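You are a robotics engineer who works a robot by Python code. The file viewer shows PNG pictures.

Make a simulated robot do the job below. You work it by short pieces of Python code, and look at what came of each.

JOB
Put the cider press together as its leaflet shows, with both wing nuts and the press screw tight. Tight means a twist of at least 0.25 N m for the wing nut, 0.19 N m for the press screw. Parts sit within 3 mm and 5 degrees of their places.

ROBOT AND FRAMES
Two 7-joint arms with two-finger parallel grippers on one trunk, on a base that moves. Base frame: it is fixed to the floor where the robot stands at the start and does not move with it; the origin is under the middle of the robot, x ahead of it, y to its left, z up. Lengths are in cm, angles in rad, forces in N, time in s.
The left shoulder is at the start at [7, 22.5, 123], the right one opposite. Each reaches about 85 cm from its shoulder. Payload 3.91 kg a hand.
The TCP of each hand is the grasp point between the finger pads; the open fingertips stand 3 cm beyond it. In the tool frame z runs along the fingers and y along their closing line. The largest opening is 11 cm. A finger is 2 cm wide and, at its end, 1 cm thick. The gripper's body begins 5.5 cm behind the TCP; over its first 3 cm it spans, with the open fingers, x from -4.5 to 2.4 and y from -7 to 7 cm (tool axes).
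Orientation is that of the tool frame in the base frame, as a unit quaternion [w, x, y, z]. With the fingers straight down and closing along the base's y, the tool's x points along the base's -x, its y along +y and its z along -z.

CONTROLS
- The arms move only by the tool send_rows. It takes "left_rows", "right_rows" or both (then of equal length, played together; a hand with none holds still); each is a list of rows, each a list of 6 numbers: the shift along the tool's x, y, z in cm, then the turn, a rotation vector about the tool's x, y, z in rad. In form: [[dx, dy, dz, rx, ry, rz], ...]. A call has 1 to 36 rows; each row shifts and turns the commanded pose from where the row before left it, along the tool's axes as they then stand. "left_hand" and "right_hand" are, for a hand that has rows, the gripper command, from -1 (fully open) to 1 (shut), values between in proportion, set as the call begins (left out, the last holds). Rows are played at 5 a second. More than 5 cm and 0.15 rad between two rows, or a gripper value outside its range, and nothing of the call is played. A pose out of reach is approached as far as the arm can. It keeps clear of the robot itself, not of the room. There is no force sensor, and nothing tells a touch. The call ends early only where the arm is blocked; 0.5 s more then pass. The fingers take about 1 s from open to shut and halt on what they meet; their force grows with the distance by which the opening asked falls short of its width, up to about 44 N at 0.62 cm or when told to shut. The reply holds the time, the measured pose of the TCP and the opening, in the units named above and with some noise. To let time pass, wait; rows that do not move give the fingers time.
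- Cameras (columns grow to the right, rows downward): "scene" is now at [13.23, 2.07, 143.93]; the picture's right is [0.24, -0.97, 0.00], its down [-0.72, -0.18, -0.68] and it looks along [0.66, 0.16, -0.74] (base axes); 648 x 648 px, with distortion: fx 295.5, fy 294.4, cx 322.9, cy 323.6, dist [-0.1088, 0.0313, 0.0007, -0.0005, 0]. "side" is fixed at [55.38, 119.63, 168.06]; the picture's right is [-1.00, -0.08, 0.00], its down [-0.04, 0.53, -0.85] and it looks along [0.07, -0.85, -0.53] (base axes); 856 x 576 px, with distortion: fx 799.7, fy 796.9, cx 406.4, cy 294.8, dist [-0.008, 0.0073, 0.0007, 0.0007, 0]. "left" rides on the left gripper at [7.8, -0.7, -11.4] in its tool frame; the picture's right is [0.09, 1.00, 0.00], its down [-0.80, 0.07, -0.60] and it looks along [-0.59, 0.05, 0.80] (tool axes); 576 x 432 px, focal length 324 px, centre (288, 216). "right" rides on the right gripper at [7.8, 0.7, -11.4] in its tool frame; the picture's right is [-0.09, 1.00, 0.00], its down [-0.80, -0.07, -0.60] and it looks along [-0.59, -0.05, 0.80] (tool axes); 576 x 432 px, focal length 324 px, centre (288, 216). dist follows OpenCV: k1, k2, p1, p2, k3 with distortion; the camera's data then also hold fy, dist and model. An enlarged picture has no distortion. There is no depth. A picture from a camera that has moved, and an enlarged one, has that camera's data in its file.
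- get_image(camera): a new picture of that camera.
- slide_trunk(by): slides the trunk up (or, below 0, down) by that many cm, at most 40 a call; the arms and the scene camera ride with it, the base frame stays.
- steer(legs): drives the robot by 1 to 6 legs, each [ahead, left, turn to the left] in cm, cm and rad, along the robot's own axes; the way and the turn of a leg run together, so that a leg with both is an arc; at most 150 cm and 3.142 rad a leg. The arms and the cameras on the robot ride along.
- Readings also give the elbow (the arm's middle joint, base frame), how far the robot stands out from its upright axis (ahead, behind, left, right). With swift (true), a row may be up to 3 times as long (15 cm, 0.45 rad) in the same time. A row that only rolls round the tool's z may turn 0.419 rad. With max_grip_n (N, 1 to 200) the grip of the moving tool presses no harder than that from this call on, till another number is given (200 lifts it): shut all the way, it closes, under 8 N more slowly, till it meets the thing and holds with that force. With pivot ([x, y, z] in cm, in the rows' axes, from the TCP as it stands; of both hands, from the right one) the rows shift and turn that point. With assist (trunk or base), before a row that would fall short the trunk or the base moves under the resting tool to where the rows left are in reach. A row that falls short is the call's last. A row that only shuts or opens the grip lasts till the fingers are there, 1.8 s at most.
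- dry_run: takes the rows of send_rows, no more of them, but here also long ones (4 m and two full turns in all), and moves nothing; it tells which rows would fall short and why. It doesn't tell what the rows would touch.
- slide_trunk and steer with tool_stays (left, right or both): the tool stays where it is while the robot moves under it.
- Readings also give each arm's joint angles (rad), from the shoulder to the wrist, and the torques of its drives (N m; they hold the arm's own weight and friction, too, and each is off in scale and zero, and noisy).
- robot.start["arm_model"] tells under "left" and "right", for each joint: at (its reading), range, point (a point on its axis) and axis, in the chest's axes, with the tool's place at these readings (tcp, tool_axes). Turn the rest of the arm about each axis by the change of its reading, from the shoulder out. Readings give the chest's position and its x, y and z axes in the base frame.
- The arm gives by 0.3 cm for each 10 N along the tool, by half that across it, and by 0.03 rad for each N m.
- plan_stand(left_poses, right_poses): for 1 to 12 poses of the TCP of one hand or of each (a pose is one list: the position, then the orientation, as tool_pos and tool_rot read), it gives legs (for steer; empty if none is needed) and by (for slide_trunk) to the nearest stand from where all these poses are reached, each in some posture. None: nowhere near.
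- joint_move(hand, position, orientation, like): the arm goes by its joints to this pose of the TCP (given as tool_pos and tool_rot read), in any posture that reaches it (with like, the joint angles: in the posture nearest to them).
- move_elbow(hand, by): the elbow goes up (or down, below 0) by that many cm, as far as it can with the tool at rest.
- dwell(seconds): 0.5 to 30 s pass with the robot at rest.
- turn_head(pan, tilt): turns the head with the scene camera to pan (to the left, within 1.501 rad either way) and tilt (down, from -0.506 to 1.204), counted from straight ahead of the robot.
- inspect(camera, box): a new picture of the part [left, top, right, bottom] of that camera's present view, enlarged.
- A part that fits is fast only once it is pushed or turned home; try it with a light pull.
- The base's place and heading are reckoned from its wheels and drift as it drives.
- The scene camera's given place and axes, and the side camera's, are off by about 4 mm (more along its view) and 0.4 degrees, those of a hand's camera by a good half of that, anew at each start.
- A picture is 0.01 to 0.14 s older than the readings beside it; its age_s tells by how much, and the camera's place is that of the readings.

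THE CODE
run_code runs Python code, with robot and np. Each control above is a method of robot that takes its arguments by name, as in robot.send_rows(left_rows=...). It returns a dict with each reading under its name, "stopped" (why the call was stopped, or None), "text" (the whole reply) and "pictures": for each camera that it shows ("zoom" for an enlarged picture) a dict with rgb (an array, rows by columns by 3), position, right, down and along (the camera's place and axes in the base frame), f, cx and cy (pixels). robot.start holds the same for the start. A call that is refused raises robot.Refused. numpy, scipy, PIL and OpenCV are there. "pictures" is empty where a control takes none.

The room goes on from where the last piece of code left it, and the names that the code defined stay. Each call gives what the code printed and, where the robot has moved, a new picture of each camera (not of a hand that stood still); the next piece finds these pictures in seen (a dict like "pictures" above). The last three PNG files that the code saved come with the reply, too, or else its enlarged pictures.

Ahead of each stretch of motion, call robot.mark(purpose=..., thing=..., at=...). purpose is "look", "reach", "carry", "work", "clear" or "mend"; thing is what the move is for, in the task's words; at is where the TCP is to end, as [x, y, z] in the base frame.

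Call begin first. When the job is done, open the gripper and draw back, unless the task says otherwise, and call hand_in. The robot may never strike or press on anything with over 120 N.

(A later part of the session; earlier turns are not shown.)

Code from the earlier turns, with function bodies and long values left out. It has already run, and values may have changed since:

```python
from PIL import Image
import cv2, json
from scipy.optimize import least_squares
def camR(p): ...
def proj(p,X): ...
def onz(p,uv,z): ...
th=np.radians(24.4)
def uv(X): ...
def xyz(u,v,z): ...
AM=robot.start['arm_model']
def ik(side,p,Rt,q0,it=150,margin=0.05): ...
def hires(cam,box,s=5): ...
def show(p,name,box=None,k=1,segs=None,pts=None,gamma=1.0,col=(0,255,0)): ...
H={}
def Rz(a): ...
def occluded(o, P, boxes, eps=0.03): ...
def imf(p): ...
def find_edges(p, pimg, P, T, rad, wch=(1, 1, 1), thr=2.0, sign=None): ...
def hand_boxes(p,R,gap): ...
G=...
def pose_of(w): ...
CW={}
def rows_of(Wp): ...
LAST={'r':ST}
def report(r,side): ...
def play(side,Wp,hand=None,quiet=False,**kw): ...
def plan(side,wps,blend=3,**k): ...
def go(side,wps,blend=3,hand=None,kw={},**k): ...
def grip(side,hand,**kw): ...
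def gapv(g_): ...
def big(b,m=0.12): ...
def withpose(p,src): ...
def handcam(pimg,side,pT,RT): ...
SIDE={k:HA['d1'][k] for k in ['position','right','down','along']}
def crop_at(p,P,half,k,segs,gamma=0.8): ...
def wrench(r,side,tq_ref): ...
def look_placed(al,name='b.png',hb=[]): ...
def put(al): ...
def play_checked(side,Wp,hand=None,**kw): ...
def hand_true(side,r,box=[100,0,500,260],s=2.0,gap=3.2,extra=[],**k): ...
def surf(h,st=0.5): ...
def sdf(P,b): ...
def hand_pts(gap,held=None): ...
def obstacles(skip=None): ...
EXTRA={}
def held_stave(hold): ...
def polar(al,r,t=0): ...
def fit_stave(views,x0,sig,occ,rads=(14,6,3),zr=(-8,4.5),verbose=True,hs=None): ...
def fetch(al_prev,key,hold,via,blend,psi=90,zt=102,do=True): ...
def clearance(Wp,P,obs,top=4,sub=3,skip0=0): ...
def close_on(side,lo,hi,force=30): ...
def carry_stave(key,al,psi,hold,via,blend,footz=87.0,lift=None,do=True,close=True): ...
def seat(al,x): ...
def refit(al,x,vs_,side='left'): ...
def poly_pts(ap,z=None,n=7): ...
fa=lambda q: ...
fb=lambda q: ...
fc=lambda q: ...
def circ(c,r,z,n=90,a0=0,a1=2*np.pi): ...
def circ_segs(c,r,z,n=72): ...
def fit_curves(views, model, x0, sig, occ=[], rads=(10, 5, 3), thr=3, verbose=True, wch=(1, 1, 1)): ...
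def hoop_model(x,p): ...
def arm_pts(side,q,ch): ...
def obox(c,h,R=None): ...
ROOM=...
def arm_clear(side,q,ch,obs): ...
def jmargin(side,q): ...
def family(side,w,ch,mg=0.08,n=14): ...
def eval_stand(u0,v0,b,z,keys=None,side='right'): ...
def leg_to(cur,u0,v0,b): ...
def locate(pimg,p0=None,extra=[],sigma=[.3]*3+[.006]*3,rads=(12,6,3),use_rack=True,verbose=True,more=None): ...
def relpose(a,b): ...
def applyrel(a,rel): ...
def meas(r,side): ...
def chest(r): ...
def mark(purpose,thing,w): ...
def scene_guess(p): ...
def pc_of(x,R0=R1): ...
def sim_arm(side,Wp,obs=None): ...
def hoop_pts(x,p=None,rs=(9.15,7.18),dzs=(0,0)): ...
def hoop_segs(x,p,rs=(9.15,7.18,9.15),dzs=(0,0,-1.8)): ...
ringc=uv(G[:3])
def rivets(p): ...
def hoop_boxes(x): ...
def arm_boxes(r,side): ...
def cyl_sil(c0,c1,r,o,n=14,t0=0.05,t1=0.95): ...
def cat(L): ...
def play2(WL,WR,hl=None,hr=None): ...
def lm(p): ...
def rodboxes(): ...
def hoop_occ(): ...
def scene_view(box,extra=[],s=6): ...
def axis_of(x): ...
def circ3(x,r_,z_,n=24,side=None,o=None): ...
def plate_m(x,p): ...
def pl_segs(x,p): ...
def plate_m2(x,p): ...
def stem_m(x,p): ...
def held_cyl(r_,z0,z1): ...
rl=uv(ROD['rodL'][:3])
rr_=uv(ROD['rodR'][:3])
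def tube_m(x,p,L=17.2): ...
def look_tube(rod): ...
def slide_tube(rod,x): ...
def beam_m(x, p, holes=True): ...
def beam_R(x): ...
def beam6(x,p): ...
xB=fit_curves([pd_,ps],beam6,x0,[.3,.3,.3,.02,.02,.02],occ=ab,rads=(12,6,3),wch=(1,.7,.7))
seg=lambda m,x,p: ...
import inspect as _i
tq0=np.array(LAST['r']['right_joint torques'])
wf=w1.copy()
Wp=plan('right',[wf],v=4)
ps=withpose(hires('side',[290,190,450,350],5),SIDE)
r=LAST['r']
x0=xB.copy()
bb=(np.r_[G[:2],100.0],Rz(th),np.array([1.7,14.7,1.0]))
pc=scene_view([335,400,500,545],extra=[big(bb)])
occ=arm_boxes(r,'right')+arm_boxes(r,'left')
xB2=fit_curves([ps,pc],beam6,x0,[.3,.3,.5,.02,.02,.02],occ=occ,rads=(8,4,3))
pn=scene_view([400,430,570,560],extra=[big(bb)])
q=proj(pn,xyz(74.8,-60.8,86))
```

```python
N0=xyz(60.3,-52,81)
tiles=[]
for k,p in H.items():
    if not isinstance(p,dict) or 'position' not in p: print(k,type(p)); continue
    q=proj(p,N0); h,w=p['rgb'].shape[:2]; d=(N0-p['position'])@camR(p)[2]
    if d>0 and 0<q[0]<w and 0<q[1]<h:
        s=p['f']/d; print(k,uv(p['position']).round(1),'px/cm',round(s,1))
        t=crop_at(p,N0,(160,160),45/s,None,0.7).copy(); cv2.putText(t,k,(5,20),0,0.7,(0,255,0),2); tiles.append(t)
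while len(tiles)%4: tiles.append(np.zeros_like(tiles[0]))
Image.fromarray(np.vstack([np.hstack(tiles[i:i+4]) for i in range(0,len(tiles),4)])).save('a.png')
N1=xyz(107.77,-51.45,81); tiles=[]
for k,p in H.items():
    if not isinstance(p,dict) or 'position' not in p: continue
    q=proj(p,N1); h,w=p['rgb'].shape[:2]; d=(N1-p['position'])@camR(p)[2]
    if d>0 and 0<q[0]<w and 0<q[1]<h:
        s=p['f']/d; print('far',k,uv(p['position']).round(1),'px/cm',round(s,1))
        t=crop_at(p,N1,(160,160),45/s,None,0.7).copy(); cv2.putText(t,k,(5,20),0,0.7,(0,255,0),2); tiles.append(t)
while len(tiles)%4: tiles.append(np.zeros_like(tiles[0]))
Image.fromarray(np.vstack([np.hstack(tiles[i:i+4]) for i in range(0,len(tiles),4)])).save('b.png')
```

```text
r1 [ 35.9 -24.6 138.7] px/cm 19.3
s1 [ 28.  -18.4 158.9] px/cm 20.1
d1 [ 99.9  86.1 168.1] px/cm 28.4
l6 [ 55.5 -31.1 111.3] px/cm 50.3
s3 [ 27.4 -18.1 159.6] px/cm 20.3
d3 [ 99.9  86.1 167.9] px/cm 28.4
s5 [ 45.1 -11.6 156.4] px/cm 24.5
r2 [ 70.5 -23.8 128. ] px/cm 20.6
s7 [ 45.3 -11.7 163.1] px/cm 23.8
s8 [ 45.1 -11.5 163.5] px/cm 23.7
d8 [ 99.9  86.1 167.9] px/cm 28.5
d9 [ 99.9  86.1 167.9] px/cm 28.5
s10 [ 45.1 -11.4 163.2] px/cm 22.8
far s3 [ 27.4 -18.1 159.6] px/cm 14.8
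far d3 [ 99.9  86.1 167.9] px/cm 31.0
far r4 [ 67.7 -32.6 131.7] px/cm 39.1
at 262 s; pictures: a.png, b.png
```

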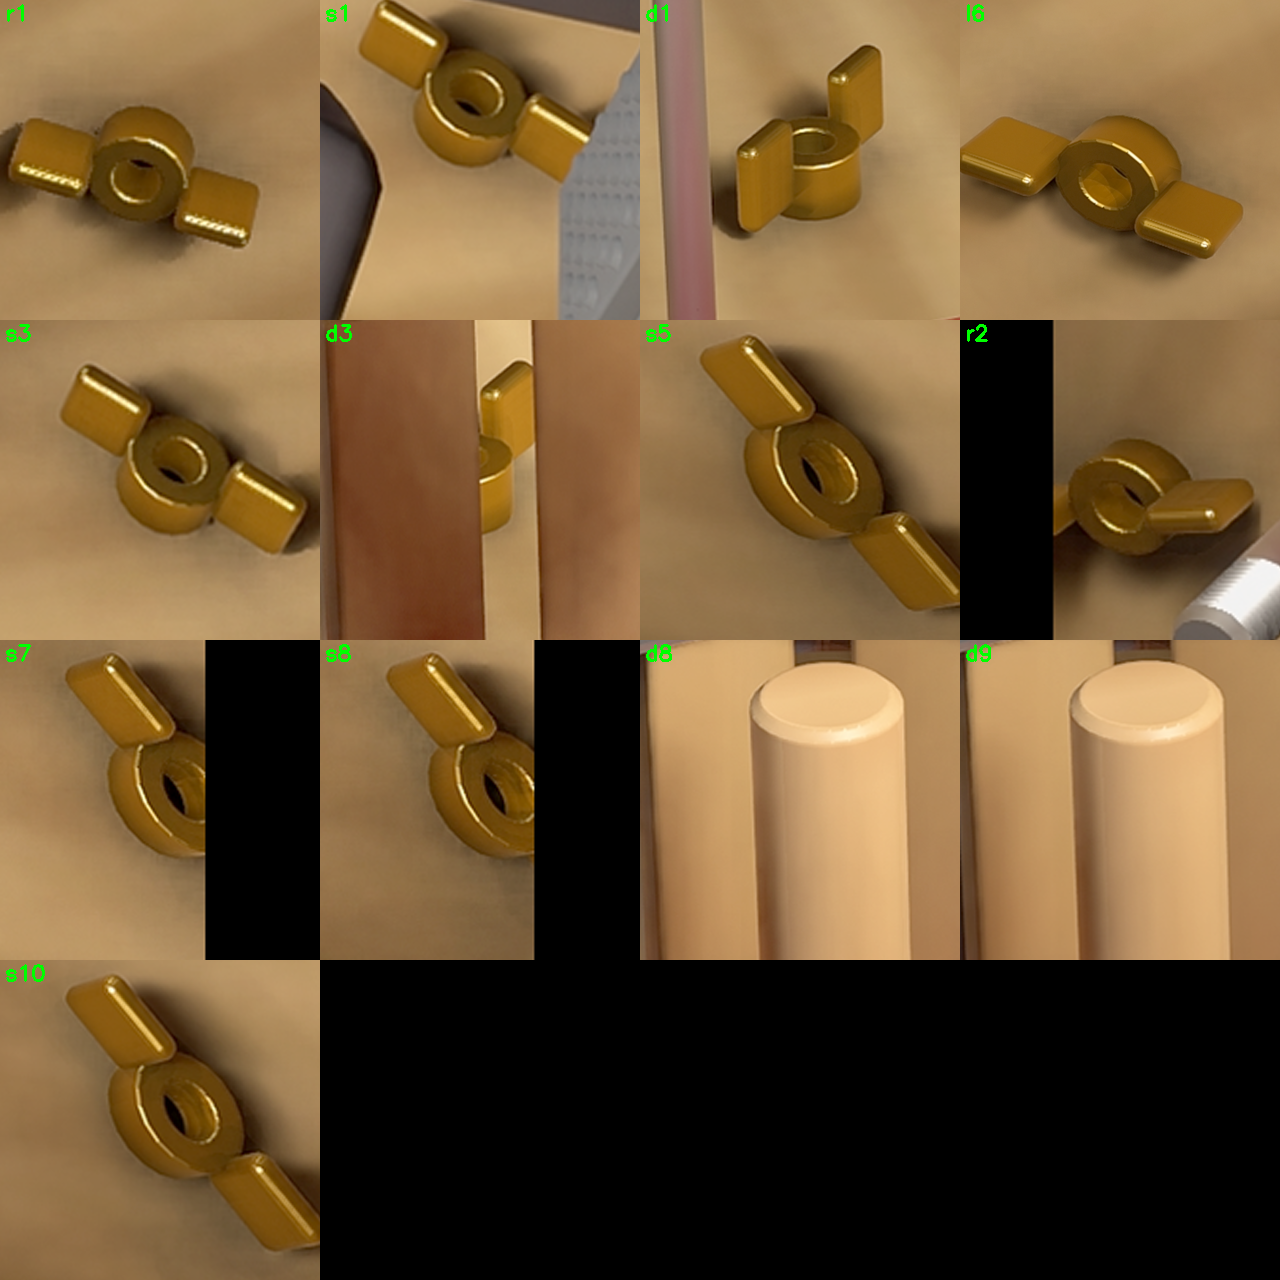

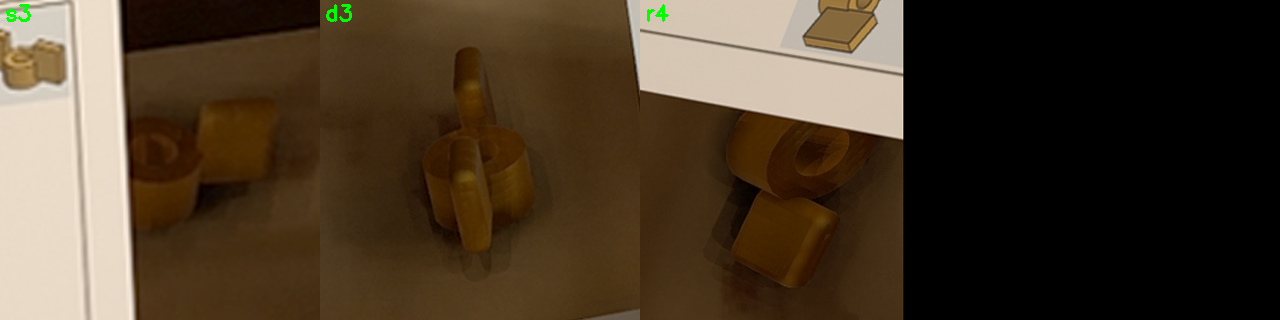

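```python
def rbox_sil(c,R,h,rr,o,ns=5):
    # silhouette samples of a rounded box; returns P,T,valid
    P=[];T=[];V=[]; hi=np.array(h)-rr
    for ax in range(3):
        j,k=(ax+1)%3,(ax+2)%3
        for sj in (-1,1):
            for sk in (-1,1):
                m=ns if hi[ax]>0.3 else 0
                for t in np.linspace(-.8,.8,m):
                    l=np.zeros(3); l[ax]=t*hi[ax]; l[j]=sj*hi[j]; l[k]=sk*hi[k]
                    d=R.T@(o-c)-l; e=np.eye(3)[ax]; n=np.cross(e,d); n/=np.linalg.norm(n)
                    if n[j]*sj+n[k]*sk<0: n=-n
                    P.append(c+R@(l+rr*n)); T.append(R@e); V.append(n[j]*sj>=0 and n[k]*sk>=0)
    # rounded corners
    for s in np.array(np.meshgrid([-1,1],[-1,1],[-1,1])).reshape(3,-1).T:
        l=s*hi; d=R.T@(o-c)-l; d/=np.linalg.norm(d); n=s/np.sqrt(3.); n=n-d*(n@d); n/=np.linalg.norm(n)+1e-9
        P.append(c+R@(l+rr*n)); T.append(R@np.cross(d,n)); V.append((n*s>=0).all())
    return np.array(P),np.array(T),np.array(V)
def nut_parts(x,ND,o):
    Rh,Hh,r0,a0,a1,t,z0,z1,rr=ND; R=beam_R(x); c=x[:3]; L=[]; 
    ol=(o-c)@R; a=np.arctan2(ol[1],ol[0])
    def ring(r_,z_,n,aa,ab):
        P,T=circ([0,0],r_,z_,n,aa,ab); return c+P@R.T,T@R.T
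    L+=[ring(Rh,Hh,14,a+np.pi-1.4,a+np.pi+1.4),ring(Rh,0,14,a-1.4,a+1.4),ring(Rh,Hh,10,a-1.4,a+1.4),ring(r0,Hh,14,a,a+2*np.pi),cyl_sil(c,c+R[:,2]*Hh,Rh,o,3,.25,.75)]
    P,T=cat(L); V=np.ones(len(P),bool); own=np.zeros(len(P),int); wb=[]
    for s in (-1,1):
        cw=c+R@[s*(a0+a1)/2,0,(z0+z1)/2]; h=np.array([(a1-a0)/2,t,(z1-z0)/2]); wb.append((cw,R,h))
        p_,t_,v_=rbox_sil(cw,R,h,rr,o); P=np.r_[P,p_];T=np.r_[T,t_];V=np.r_[V,v_]; own=np.r_[own,np.full(len(p_),len(wb))]
    return P,T,V,own,wb
def nut_vis(x,ND,o):
    P,T,V,own,wb=nut_parts(x,ND,o); R=beam_R(x)
    hub=[(x[:3]+R[:,2]*ND[1]/2,R@Rz(a),np.array([ND[0]*.93,ND[0]*.45,ND[1]/2])) for a in np.arange(4)*np.pi/4]
    V&=~((own==0)&occluded(o,P,wb)); V&=~((own==1)&occluded(o,P,hub+[wb[1]])); V&=~((own==2)&occluded(o,P,hub+[wb[0]]))
    return V
def fit_nut(views,x0,sig,ND,sigN=None,shift=None,occ=[],rads=(10,5,3),thr=2,verbose=True):
    nv=len(views); sigN=np.full(9,1e-5) if sigN is None else np.array(sigN); shift=np.full(nv,1e-5) if shift is None else np.array(shift)
    y0=np.r_[x0,ND,np.zeros(2*nv)]; sg=np.r_[sig,sigN,np.repeat(shift,2)]; y=y0.copy()
    def pts(y,i):
        p=views[i]; P,T=nut_parts(y[:6],y[6:15],p['position'])[:2]; return P+y[15+2*i]*np.array(p['right'])+y[16+2*i]*np.array(p['down']),T
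    for rad in rads:
        M=[]
        for i,p in enumerate(views):
            P,T=pts(y,i); ok,q,n=find_edges(p,p,P,T,rad,(1,1,2),thr); ok&=nut_vis(y[:6],y[6:15],p['position'])
            if occ: ok&=~occluded(p['position'],P,occ)
            M.append((ok,q[ok],n[ok]))
        c=max(.7,rad/5)
        free=sg>2e-5
        def f(z):
            yy=y.copy(); yy[free]=z
            e=np.concatenate([((proj(views[i],pts(yy,i)[0])[ok]-q)*n).sum(1) for i,(ok,q,n) in enumerate(M)]); return np.r_[np.sign(e)*c*np.sqrt(np.log1p((e/c)**2)),((yy-y0)/sg)[free]]
        s=least_squares(f,y[free],x_scale='jac',max_nfev=12); y[free]=s.x
    if verbose: print('nut n',[int(m[0].sum()) for m in M],'med',np.median(np.abs(s.fun)).round(2),'sd',np.sqrt(np.diag(np.linalg.inv(s.jac.T@s.jac)))[:6],'shifts',y[15:])
    return y[:6],y[6:15],y[15:].reshape(-1,2)
def nut_segs(x,ND,p,sh=(0,0)):
    P,T=nut_parts(x,ND,p['position'])[:2]; V=nut_vis(x,ND,p['position']); P=P+sh[0]*np.array(p['right'])+sh[1]*np.array(p['down'])
    return [(a-.06*t,a+.06*t) for a,t in zip(P[V],T[V])]
def nut_tiles(views,x,ND,sh=None,name='a.png',pp=60,half=210,gamma=.7):
    T=[]
    for i,p in enumerate(views):
        c=x[:3]+beam_R(x)[:,2]*1.2; s=p['f']/((c-p['position'])@camR(p)[2]); T.append(crop_at(p,c,(half,half),pp/s,nut_segs(x,ND,p,(0,0) if sh is None else sh[i]),gamma))
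    m=min(3,len(T))
    while len(T)%m: T.append(np.zeros_like(T[0]))
    Image.fromarray(np.vstack([np.hstack(T[i:i+m]) for i in range(0,len(T),m)])).save(name)
vw=[H['s10'],withpose(H['d1'],SIDE),H['l6'],H['s3'],H['s5']]
qq=proj(H['s10'],N0)
f_=lambda a,b:(qq-110+np.array([a,b])/4)
print('hub top',uv(onz(H['s10'],f_(503,424),81.3)),'tips',uv(onz(H['s10'],f_(340,160),82.6)),uv(onz(H['s10'],f_(757,680),82.6)))
A_,B_=onz(H['s10'],f_(340,160),82.6),onz(H['s10'],f_(757,680),82.6)
xN=np.r_[onz(H['s10'],f_(503,424),81.3)[:2],79.92,0,0,np.arctan2(*(A_-B_)[[1,0]])]
ND=np.array([1.2,1.4,.55,1.1,3.0,.28,.5,2.7,.2])
nut_tiles(vw,xN,ND)
```

```text
hub top [ 60.519 -52.564  81.3  ] tips [ 62.434 -50.728  82.6  ] [ 58.459 -54.001  82.6  ]
at 262 s; pictures: a.png
```

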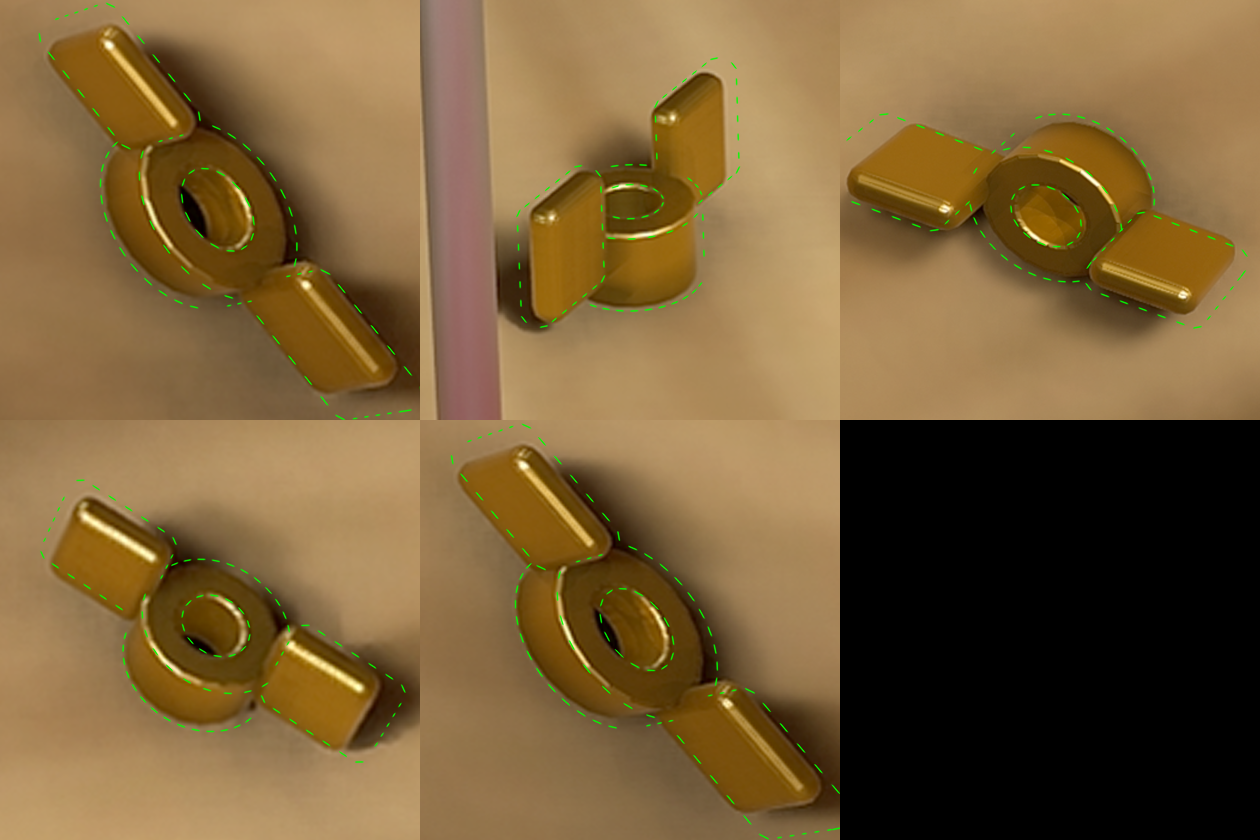

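```python
ND=np.array([1.1,1.4,.55,1.0,2.6,.28,.35,2.6,.2])
xN,ND,sh=fit_nut(vw,xN,[.3,.3,1e-5,1e-5,1e-5,.1],ND,[.1,.1,.1,.2,.3,.1,.3,.3,.1],shift=[.01,.03,.1,.1,.03],rads=(6,4,3))
print(uv(xN[:3]),np.degrees(xN[5]-th),ND)
nut_tiles(vw,xN,ND,sh)
```

```text
nut n [89, 73, 77, 86, 87] med 0.19 sd [0.011 0.011 0.002 0.004 0.013 0.006] shifts [ 0.004  0.001 -0.017 -0.011  0.038  0.011 -0.025  0.026 -0.045  0.006]
[ 60.54  -52.497  79.92 ] 40.417792627160715 [1.062 1.454 0.565 0.994 2.693 0.318 0.43  2.622 0.296]
at 262 s; pictures: a.png
```

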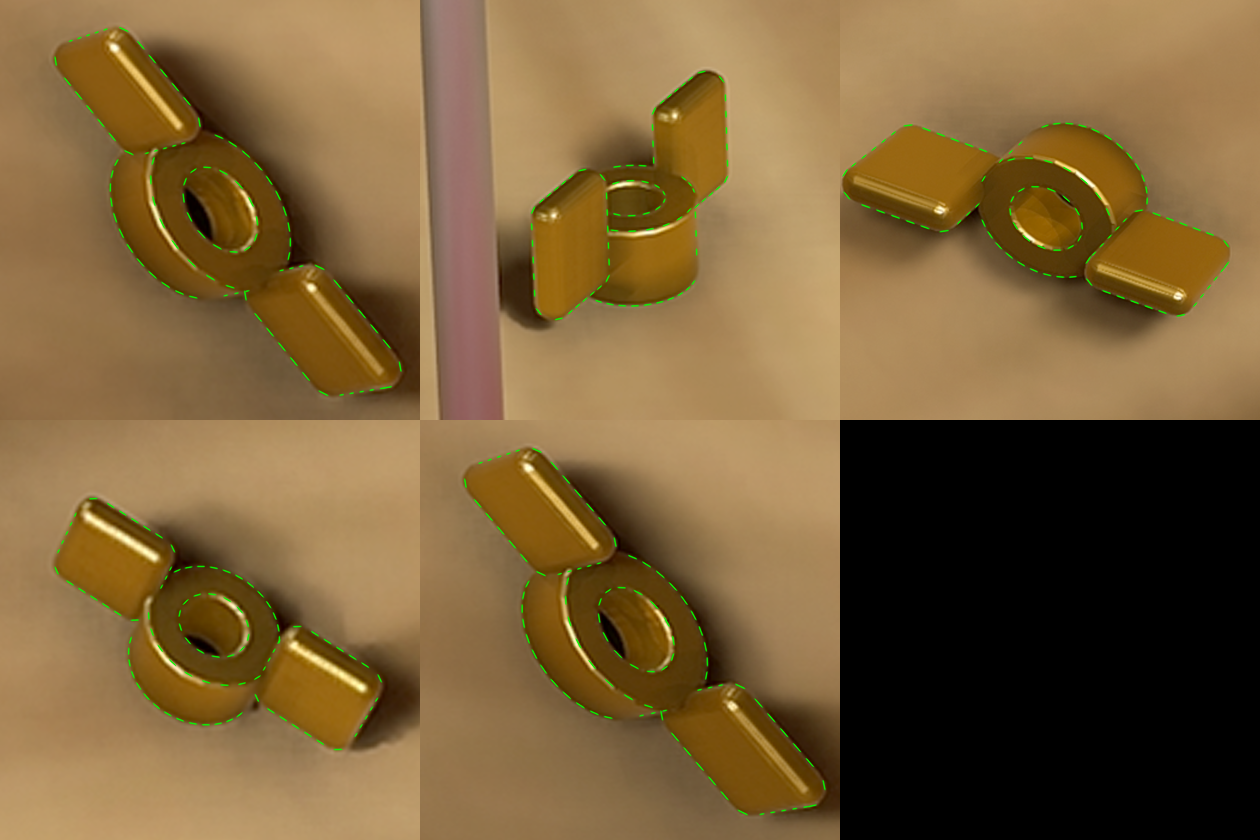

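```python
NUT1=xN.copy()
EXTRA['beam']=(np.r_[G[:2],100.1],Rz(th),np.array([1.8,14.85,1.12]))
n1=uv(xN[:3]); psiN=np.degrees(xN[5]-th)-90
wA=np.r_[n1[0]-0.03,n1[1],87.0,psiN,0,0]; wG=wA.copy(); wG[2]=83.62
c0=CW['right']
Wp=plan('right',[np.r_[c0[:2],109,88,0,0],np.r_[n1[0]+.5,n1[1]+1.5,108,psiN+15,0,0],wA],blend=[(3,5),(6,8)],w=0.7)
print(len(Wp)); print(Wp[::2].round(1))
clearance(Wp,hand_pts(7),obstacles(),top=6)
clearance(np.array([wA,wG]),hand_pts(7),obstacles(),top=6)
sim_arm('right',np.r_[Wp,[wG]],{**ROOM,**EXTRA})
print(robot.dry_run(right_rows=rows_of(np.r_[Wp,[wG]]))['text'])
```

```text
26
[[ 66.6 -27.4 102.4  90.1  -0.1  -0.4]
 [ 66.6 -27.4 104.7  89.4  -0.   -0.3]
 [ 66.1 -29.2 108.5  78.9  -0.   -0. ]
 [ 65.4 -32.2 108.8  63.2  -0.   -0. ]
 [ 64.7 -35.2 108.7  47.6   0.    0. ]
 [ 64.  -38.2 108.5  32.    0.    0. ]
 [ 63.3 -41.2 108.4  16.4   0.    0. ]
 [ 62.6 -44.2 108.3   0.8   0.    0. ]
 [ 61.9 -47.2 107.9 -14.8   0.    0. ]
 [ 61.2 -50.  105.6 -30.5   0.    0. ]
 [ 60.8 -51.6  99.1 -40.9   0.    0. ]
 [ 60.6 -52.1  92.1 -45.9   0.    0. ]
 [ 60.5 -52.5  87.6 -49.2   0.    0. ]]
clear 25 rows [('beam', (1.56, 1.7)), ('stem', (2.12, 0.0)), ('rodR', (2.57, 10.0)), ('hoop13', (3.97, 0.0)), ('hoop14', (4.01, 0.0)), ('hoop12', (4.03, 0.0))]
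clear 1 rows [('beam', (4.94, 0.0)), ('screw', (5.23, 1.0)), ('tray', (5.91, 1.0)), ('slvR', (6.04, 1.0)), ('rodR', (6.82, 1.0)), ('pinA', (9.21, 0.7))]
arm: worst (np.float64(0.8), 'wallR', 19) end q [ 1.201  1.089 -2.336  1.621 -0.479 -0.213 -0.279] e 0.000 elbow [ 51. -62. 135.]
every row is in reach
at 262 s; pictures: scene, side
```

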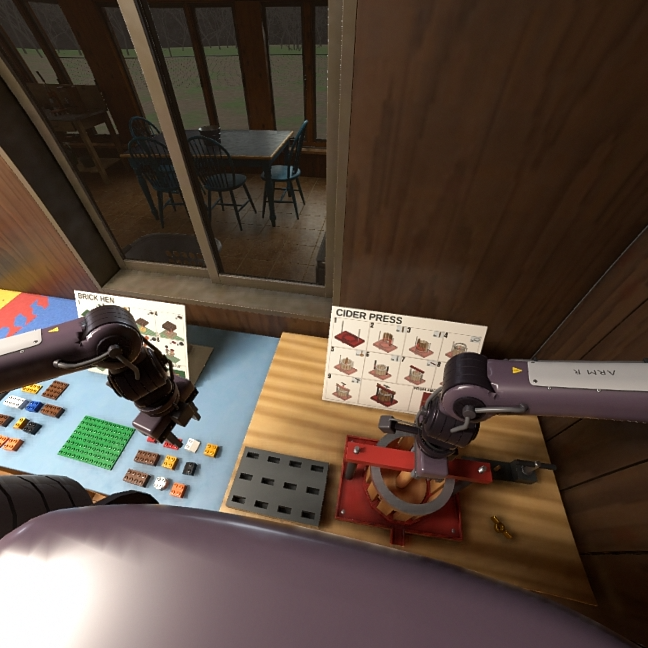

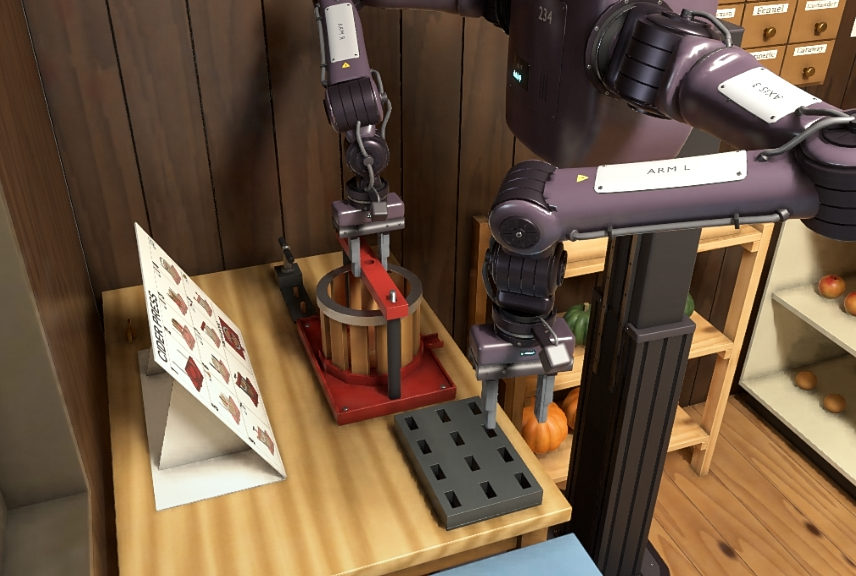

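```python
print(np.round(AM['right']['range'],2)); ch=chest(LAST['r'])
print(ROOM['wallR'])
def elb_track(side,Wp,q=None,ch=None,obs=None):
    q=np.array(LAST['r'][side+'_joint angles']) if q is None else q; ch=chest(LAST['r']) if ch is None else ch; out=[]
    for w in Wp:
        p,R=pose_of(w); q,e=ik(side,ch[1].T@(p-ch[0]),ch[1].T@R,q,margin=0.08,it=30); out.append(np.r_[w[:4],uv(arm_pts(side,q,ch)[0][3]),arm_clear(side,q,ch,obs or {**ROOM,**EXTRA})[0],q,e])
    return np.array(out)
np.set_printoptions(linewidth=200)
print(elb_track('right',np.r_[Wp,[wG]])[::2].round(1))
for w in [Wp[19],wG]:
    print('fam',w[:4])
    for q in family('right',w,ch)[::2]: print(q.round(2),uv(arm_pts('right',q,ch)[0][3]).round(0),arm_clear('right',q,ch,ROOM))
```

```text
[[-1.15  2.97]
 [-0.4   2.57]
 [-2.57  2.57]
 [ 0.03  2.51]
 [-1.47  1.47]
 [-2.01  2.01]
 [-3.    3.  ]]
(array([ 80.235, -55.842, 120.   ]), array([[ 0.911, -0.413,  0.   ],
       [ 0.413,  0.911,  0.   ],
       [ 0.   ,  0.   ,  1.   ]]), array([150. ,  10.3, 120. ]))
[[ 66.6 -27.4 102.4  90.1  63.3 -52.6 141.5  10.    1.6   0.6  -2.1   2.1  -1.1  -0.2  -1.8   0. ]
 [ 66.6 -27.4 104.7  89.4  62.9 -53.1 142.7  12.3   1.6   0.6  -2.1   2.1  -1.2  -0.2  -1.7   0. ]
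 [ 66.1 -29.2 108.5  78.9  60.9 -55.5 144.5  11.2   1.7   0.7  -2.    2.2  -1.2  -0.1  -1.6   0. ]
 [ 65.4 -32.2 108.8  63.2  58.2 -58.2 144.3   8.5   1.7   0.8  -2.    2.2  -1.3  -0.1  -1.4   0. ]
 [ 64.7 -35.2 108.7  47.6  55.3 -60.6 143.9   6.1   1.7   1.   -2.    2.3  -1.3  -0.1  -1.2   0. ]
 [ 64.  -38.2 108.5  32.   52.  -62.6 143.5   4.1   1.7   1.1  -2.    2.3  -1.3  -0.2  -1.    0. ]
 [ 63.3 -41.2 108.4  16.4  48.4 -64.2 142.9   2.5   1.7   1.2  -2.1   2.3  -1.3  -0.2  -0.9   0. ]
 [ 62.6 -44.2 108.3   0.8  44.9 -65.2 142.4   1.5   1.8   1.4  -2.1   2.3  -1.3  -0.2  -0.7   0. ]
 [ 61.9 -47.2 107.9 -14.8  41.6 -65.8 141.8   0.9   1.8   1.5  -2.1   2.3  -1.3  -0.2  -0.6   0. ]
 [ 61.2 -50.  105.6 -30.5  39.3 -65.9 141.2   0.8   1.7   1.5  -2.1   2.2  -1.2  -0.2  -0.5   0. ]
 [ 60.8 -51.6  99.1 -40.9  41.  -65.8 140.7   0.9   1.6   1.5  -2.2   2.1  -1.   -0.3  -0.4   0. ]
 [ 60.6 -52.1  92.1 -45.9  45.4 -65.  139.3   1.7   1.4   1.3  -2.3   1.9  -0.7  -0.3  -0.4   0. ]
 [ 60.5 -52.5  87.6 -49.2  48.3 -63.9 137.4   2.8   1.3   1.2  -2.3   1.8  -0.6  -0.2  -0.3   0. ]
 [ 60.5 -52.5  83.6 -49.6  50.6 -62.5 135.1   4.2   1.2   1.1  -2.3   1.6  -0.5  -0.2  -0.3   0. ]]
fam [ 60.944 -51.21  102.562 -37.555]
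[ 1.89  1.53 -2.4   2.13 -1.12 -0.25 -0.43] [ 40. -66. 141.] (np.float64(0.7903746498619171), 'wallR')
[ 1.69  1.54 -2.19  2.13 -1.13 -0.26 -0.43] [ 40. -66. 141.] (np.float64(0.7900839103370458), 'wallR')
[ 1.48  1.54 -1.97  2.13 -1.14 -0.26 -0.43] [ 39. -66. 141.] (np.float64(0.7919294020389529), 'wallR')
[ 1.27  1.54 -1.76  2.13 -1.15 -0.26 -0.44] [ 39. -66. 141.] (np.float64(0.794761819358893), 'wallR')
[ 1.05  1.54 -1.55  2.13 -1.15 -0.26 -0.44] [ 39. -66. 141.] (np.float64(0.7983910933440548), 'wallR')
[ 0.84  1.54 -1.33  2.13 -1.16 -0.27 -0.44] [ 39. -66. 140.] (np.float64(0.8030324929487769), 'wallR')
[ 0.63  1.54 -1.12  2.13 -1.16 -0.27 -0.44] [ 39. -66. 140.] (np.float64(0.8093068903630787), 'wallR')
[ 0.42  1.54 -0.9   2.13 -1.17 -0.27 -0.44] [ 39. -66. 140.] (np.float64(0.818622792330018), 'wallR')
[ 0.22  1.53 -0.69  2.13 -1.18 -0.28 -0.45] [ 39. -66. 140.] (np.float64(0.8345385859165404), 'wallR')
fam [ 60.51  -52.497  83.62  -49.582]
[ 1.27  1.05 -2.44  1.62 -0.44 -0.2  -0.24] [ 52. -62. 136.] (np.float64(4.649542868526044), 'wallR')
[ 1.12  1.12 -2.22  1.62 -0.52 -0.23 -0.32] [ 49. -63. 134.] (np.float64(3.8929695779154088), 'wallR')
[ 0.96  1.16 -1.99  1.61 -0.58 -0.26 -0.39] [ 48. -63. 133.] (np.float64(3.492929959934113), 'wallR')
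[ 0.78  1.19 -1.76  1.6  -0.63 -0.3  -0.46] [ 46. -63. 132.] (np.float64(3.3224399433584537), 'wallR')
[ 0.61  1.19 -1.54  1.6  -0.68 -0.33 -0.52] [ 44. -63. 131.] (np.float64(3.318224636858453), 'wallR')
[ 0.43  1.19 -1.31  1.59 -0.73 -0.36 -0.57] [ 43. -63. 130.] (np.float64(3.4637714733000635), 'wallR')
[ 0.26  1.16 -1.08  1.58 -0.77 -0.4  -0.64] [ 41. -63. 129.] (np.float64(3.7822212489351124), 'wallR')
[ 0.09  1.12 -0.85  1.58 -0.82 -0.45 -0.71] [ 40. -62. 128.] (np.float64(4.342465658943343), 'wallR')
at 262 s; pictures: none, as the robot has not moved
```

```python
print({k:v for k,v in LAST['r'].items() if k not in('pictures','text')})
for wps,bl in [([np.r_[c0[:2],109,88,0,0],np.r_[72,-46,107,-10,0,0],np.r_[66,-52,92,psiN+5,0,0],wA],[(3,5),(6,6),(4,3)]),
            ([np.r_[c0[:2],109,88,0,0],np.r_[73,-46.5,106,-10,0,0],np.r_[62,-52.5,89.5,psiN+2,0,0],wA],[(3,5),(6,6),(4,3)]),
            ([np.r_[c0[:2],109,88,0,0],np.r_[71,-48.5,106.5,-20,0,0],np.r_[n1[0]+.3,n1[1],88.5,psiN+1,0,0],wA],[(3,5),(5,6),(4,1.5)])]:
    Wp=plan('right',wps,blend=bl,w=0.7); clearance(Wp,hand_pts(7),obstacles(),top=6)
    E=elb_track('right',Wp); print(len(Wp),E[:,7].round(1))
```

```text
{'stopped': None, 't': 261.9, 'left_tool_pos': [49.04, 44.42, 106.83], 'left_tool_rot': [-0.001, 0.617, 0.787, -0.001], 'left_finger_gap': 5.21, 'left_joint angles': [1.826, 1.621, -2.169, 2.293, -1.316, -0.236, 0.518], 'left_joint torques': [6.6, -2.32, 4.32, 1.57, 0.07, 0.09, 0.04], 'left_elbow': [22.36, 53.26, 140.85], 'right_tool_pos': [71.7, 2.43, 102.41], 'right_tool_rot': [0.001, 0.544, 0.839, -0.003], 'right_finger_gap': 3.6, 'right_joint angles': [1.597, 0.606, -2.086, 2.068, -1.117, -0.215, -1.787], 'right_joint torques': [14.14, -0.38, 7.23, 2.44, -0.15, 0.4, -0.13], 'right_elbow': [78.84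, -22.39, 141.46], "right joints allow a turn about the tool's z of": [4.887, -1.396], 'trunk travel left (down, up)': [-91.5, 2.5], 'robot x, y, heading': [34.98, 1.95, 0.371], 'stands out': [41.7, 26.5, 59.6, 45.5], 'chest position': [34.96, 1.89, 141.86], 'chest axes': [[0.9329, 0.3601, -0.003], [-0.3601, 0.9329, -0.0009], [0.0025, 0.0019, 1.0]], 'head pan, tilt': [0.241, 0.826]}
clear 24 rows [('beam', (1.56, 1.7)), ('stem', (2.12, 0.0)), ('rodR', (2.54, 13.0)), ('slvR', (3.52, 16.7)), ('hoop13', (3.97, 0.0)), ('hoop14', (4.01, 0.0))]
25 [10.  10.5 12.2 12.8 11.4 10.3  9.2  8.3  7.4  6.7  6.   5.4  4.9  4.4  4.   3.7  3.3  3.   2.8  2.8  2.8  2.8  2.7  2.7  2.7]
clear 23 rows [('beam', (1.56, 1.7)), ('stem', (2.12, 0.0)), ('rodR', (2.69, 17.7)), ('slvR', (3.1, 17.3)), ('hoop13', (3.97, 0.0)), ('hoop14', (4.01, 0.0))]
24 [10.  10.6 12.3 12.7 11.3 10.1  9.1  8.2  7.3  6.6  6.   5.4  4.9  4.5  4.1  3.7  3.3  2.8  2.5  2.4  2.4  2.5  2.7  2.7]
clear 24 rows [('beam', (1.56, 1.7)), ('rodR', (1.63, 12.7)), ('stem', (2.12, 0.0)), ('slvR', (3.78, 18.3)), ('hoop13', (3.97, 0.0)), ('hoop14', (4.01, 0.0))]
25 [10.  10.6 12.3 12.7 11.3 10.1  9.   7.9  7.   6.2  5.5  4.9  4.3  3.9  3.5  3.1  2.8  2.4  2.2  2.1  2.1  2.2  2.4  2.7  2.8]
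at 262 s; pictures: none, as the robot has not moved
```

```python
mark('clear','beam',np.r_[c0[:2],108])
r=grip('right',gapv(7.0))
if r['right_finger_gap']<6.0: r=robot.dwell(seconds=0.5); LAST['r']=r; print(r['right_finger_gap'])
assert r['right_finger_gap']>5.5
Wp=plan('right',[np.r_[c0[:2],109,88,0,0],np.r_[72,-46,107,-10,0,0],np.r_[66,-52,92,psiN+5,0,0],wA],blend=[(3,5),(6,6),(4,3)],w=0.7)
mark('reach','wing nut',wG)
r=play_checked('right',Wp)
print(r['stands out'])
```

```text
right t 262.8 stop None meas [ 66.693 -27.544 102.53   90.042   0.322  -0.346] err [ 0.14  -0.162  0.13  -0.084  0.382  0.079] gap 7.01 q [ 1.6   0.61 -2.09  2.07 -1.12 -0.21 -1.79] elb [ 62. -53. 142.] chest z 141.88
right t 268.5 stop None meas [ 60.553 -52.552  86.96  -49.471  -0.025  -0.112] err [ 0.043 -0.055 -0.04   0.112 -0.025 -0.112] gap 7.01 q [ 1.16  1.22 -2.15  1.72 -0.61 -0.26 -0.35] elb [ 47. -64. 136.] chest z 142.03
[37.5, 26.5, 59.4, 57.3]
at 269 s; pictures: scene, right, side
```

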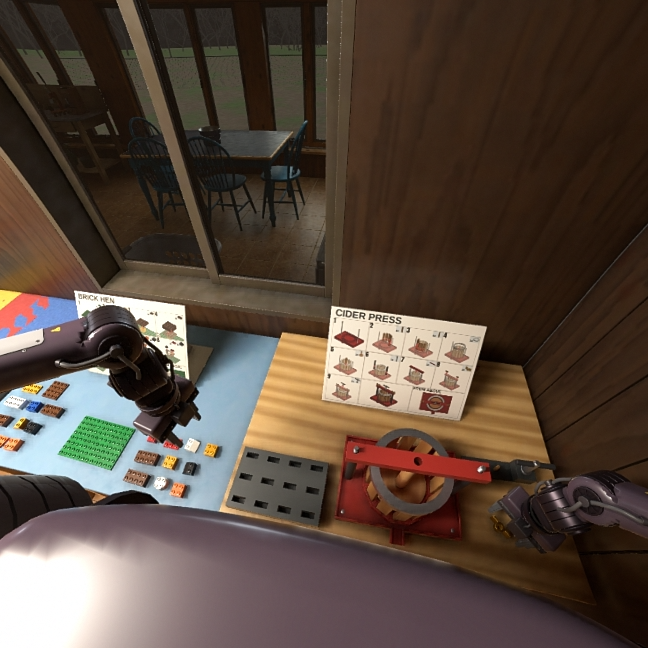

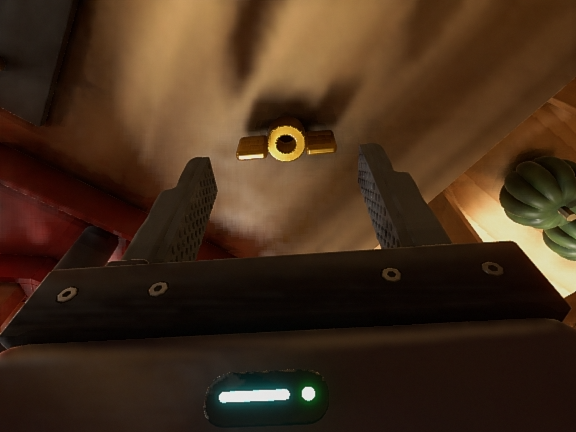

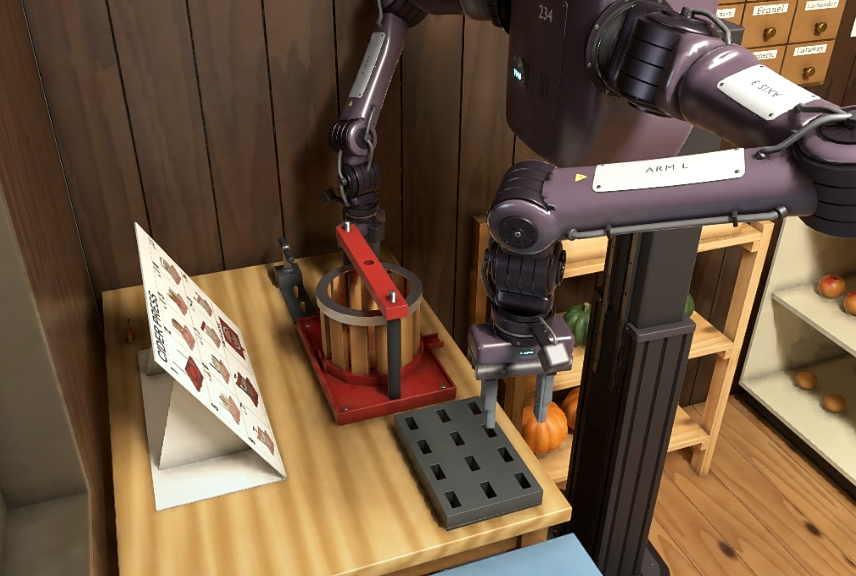

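```python
r=LAST['r']
def handview(side,box,s=4,w=None):
    p=hires(side,box,s); pT,RT=pose_of(CW[side] if w is None else w); return handcam(p,side,pT,RT)
ph=handview('right',[215,90,359,198],4)
x,_,_=fit_nut([ph],NUT1,[.3,.3,.5,1e-5,1e-5,.1],ND,rads=(16,8,4))
pT,RT=pose_of(CW['right']); print('in tool',RT.T@(x[:3]-pT),'world',uv(x[:3]),np.degrees(x[5]-th))
x2,_,_=fit_nut([ph],NUT1,[.3,.3,1e-5,1e-5,1e-5,.1],ND,rads=(16,8,4)); print('z fixed: in tool',RT.T@(x2[:3]-pT),'world',uv(x2[:3]),np.degrees(x2[5]-th))
show(ph,'a.png',segs=nut_segs(x,ND,ph),k=1.5)
ps=withpose(hires('side',[300,205,440,345],6),SIDE); pc=scene_view([335,400,500,545],extra=[big(EXTRA['beam'])])
occ=arm_boxes(r,'right')+arm_boxes(r,'left')
xB3=fit_curves([ps,pc],beam6,xB2,[.3,.3,.5,.02,.02,.02],occ=occ,rads=(8,4,3))
print(uv(xB3[:3]),uv(xB3[:3])[:2]-ringc[:2],np.degrees(uv(np.r_[xB3[3:5],0])),np.degrees(xB3[5]-th))
H['d11']=ps;H['s11']=pc
t1=crop_at(ps,xyz(*rl[:2],102),(250,250),4,None,.9); t2=crop_at(ps,xyz(*rr_[:2],102),(250,250),4,None,.9)
Image.fromarray(np.hstack([t1,t2])).save('b.png')
pl=hires('scene',[325,350,485,425],6); show(pl,'c.png',k=1.3)
```

```text
nut n [63] med 0.51 sd [0.012 0.007 0.031 0.003] shifts [0. 0.]
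in tool [0.116 0.05  7.058] world [ 60.547 -52.618  79.942] 39.632053771532206
nut n [67] med 0.62 sd [0.004 0.004 0.003] shifts [0. 0.]
z fixed: in tool [0.107 0.048 7.08 ] world [ 60.543 -52.61   79.92 ] 39.630680760813696
locate n 411 med 0.22 d [-0.153  0.181  0.012] [ 0.002 -0.008 -0.035] sd [0.035 0.036 0.022]
curves n [155, 132] med 0.2 sd [0.004 0.007 0.005 0.001 0.002 0.   ]
[ 66.629 -27.503 101.13 ] [-0.056 -0.056] [ 0.026 -0.203  0.   ] -0.07257822163122656
at 269 s; pictures: a.png, b.png, c.png
```

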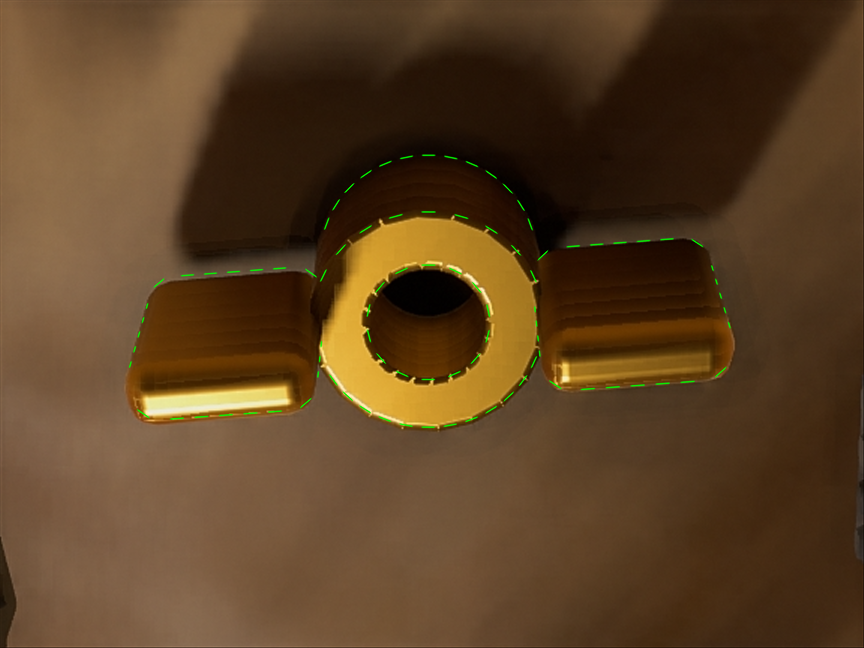

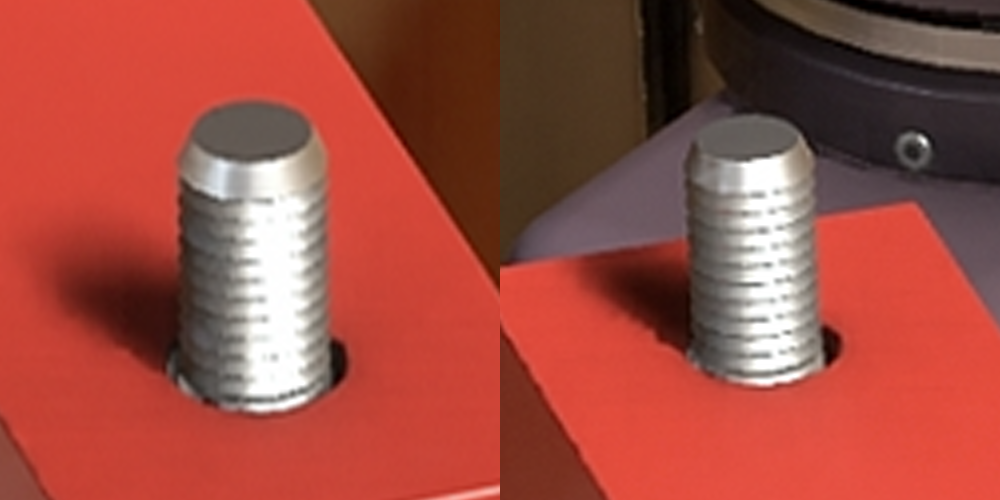

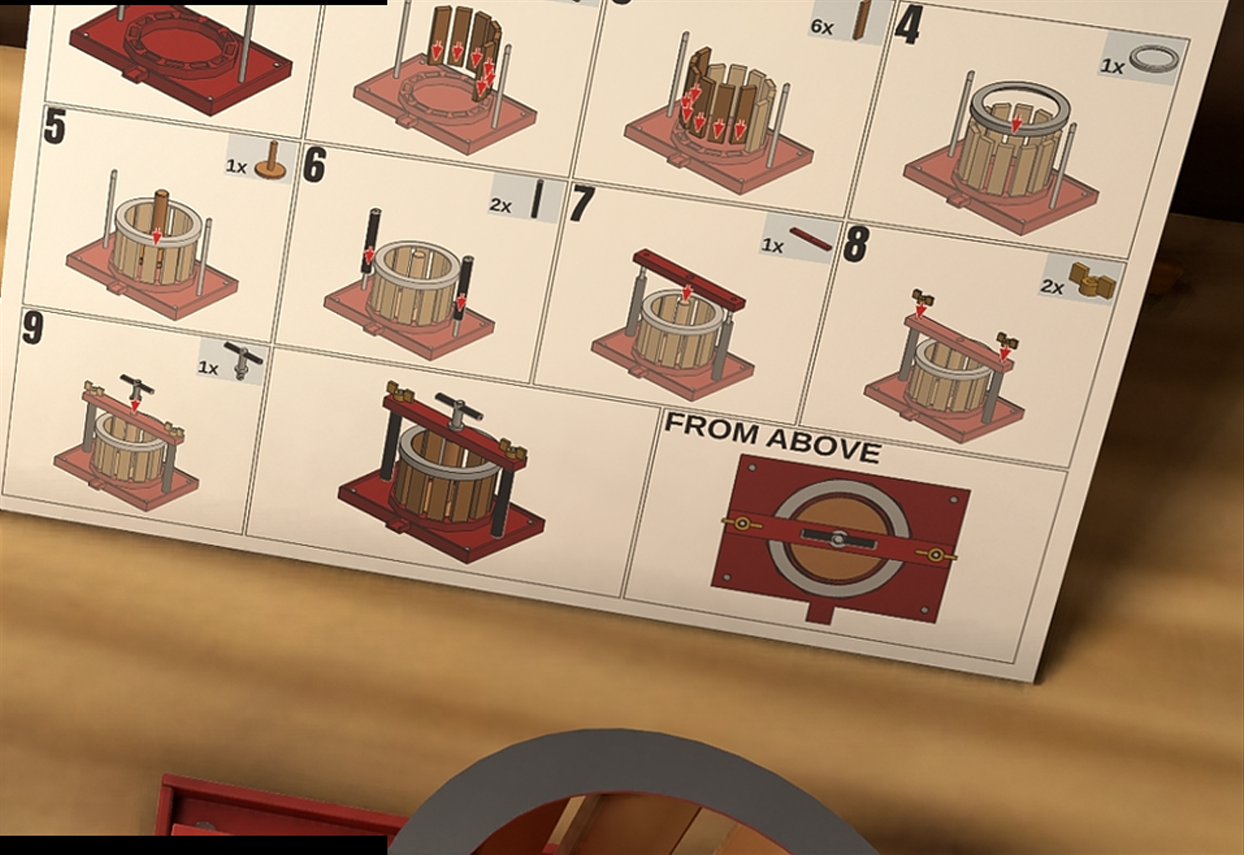

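```python
BEAM=xB3.copy()
off=uv(RT@[0.095,0.045,0])
wG=wA.copy(); wG[:2]+=off[:2]; wG[2]=83.62; wG[3]=psiN-0.6
mark('reach','wing nut',wG)
r=go('right',[wG],v=6)
mark('reach','wing nut',wG)
r=close_on('right',4.9,5.6,200); report(r,'right')
ph=handview('right',[200,115,376,247],3)
pT,RT=pose_of(CW['right'])
x,_,_=fit_nut([ph],x2,[.3,.3,.5,.03,.03,.1],ND,rads=(16,8,4),occ=hand_boxes(pT,RT,r['right_finger_gap']+.3)[:2])
print('in tool',RT.T@(x[:3]-pT),'world',uv(x[:3]),np.degrees(x[3:5]),np.degrees(x[5]-th))
show(ph,'a.png',segs=nut_segs(x,ND,ph),k=1.5,gamma=.7)
```

```text
right t 270.3 stop None meas [ 60.652 -52.651  83.58  -50.278  -0.164  -0.197] err [ 0.114 -0.052 -0.04  -0.096 -0.164 -0.197] gap 7.01 q [ 1.07  1.13 -2.15  1.61 -0.54 -0.23 -0.33] elb [ 48. -63. 134.] chest z 142.03
grip: gap 5.32 after 1.2 s
right t 271.5 stop None meas [ 60.724 -52.661  83.63  -50.39    0.112  -0.026] err [ 0.186 -0.062  0.01  -0.208  0.112 -0.026] gap 5.32 q [ 1.07  1.13 -2.15  1.61 -0.53 -0.24 -0.33] elb [ 48. -63. 134.] chest z 142.03
nut n [68] med 0.57 sd [0.019 0.014 0.042 0.007 0.007 0.005] shifts [0. 0.]
in tool [-0.029  0.009  3.748] world [ 60.512 -52.582  79.872] [-0.505  2.201] 41.17100475074264
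at 272 s; pictures: scene, right, side, a.png
```

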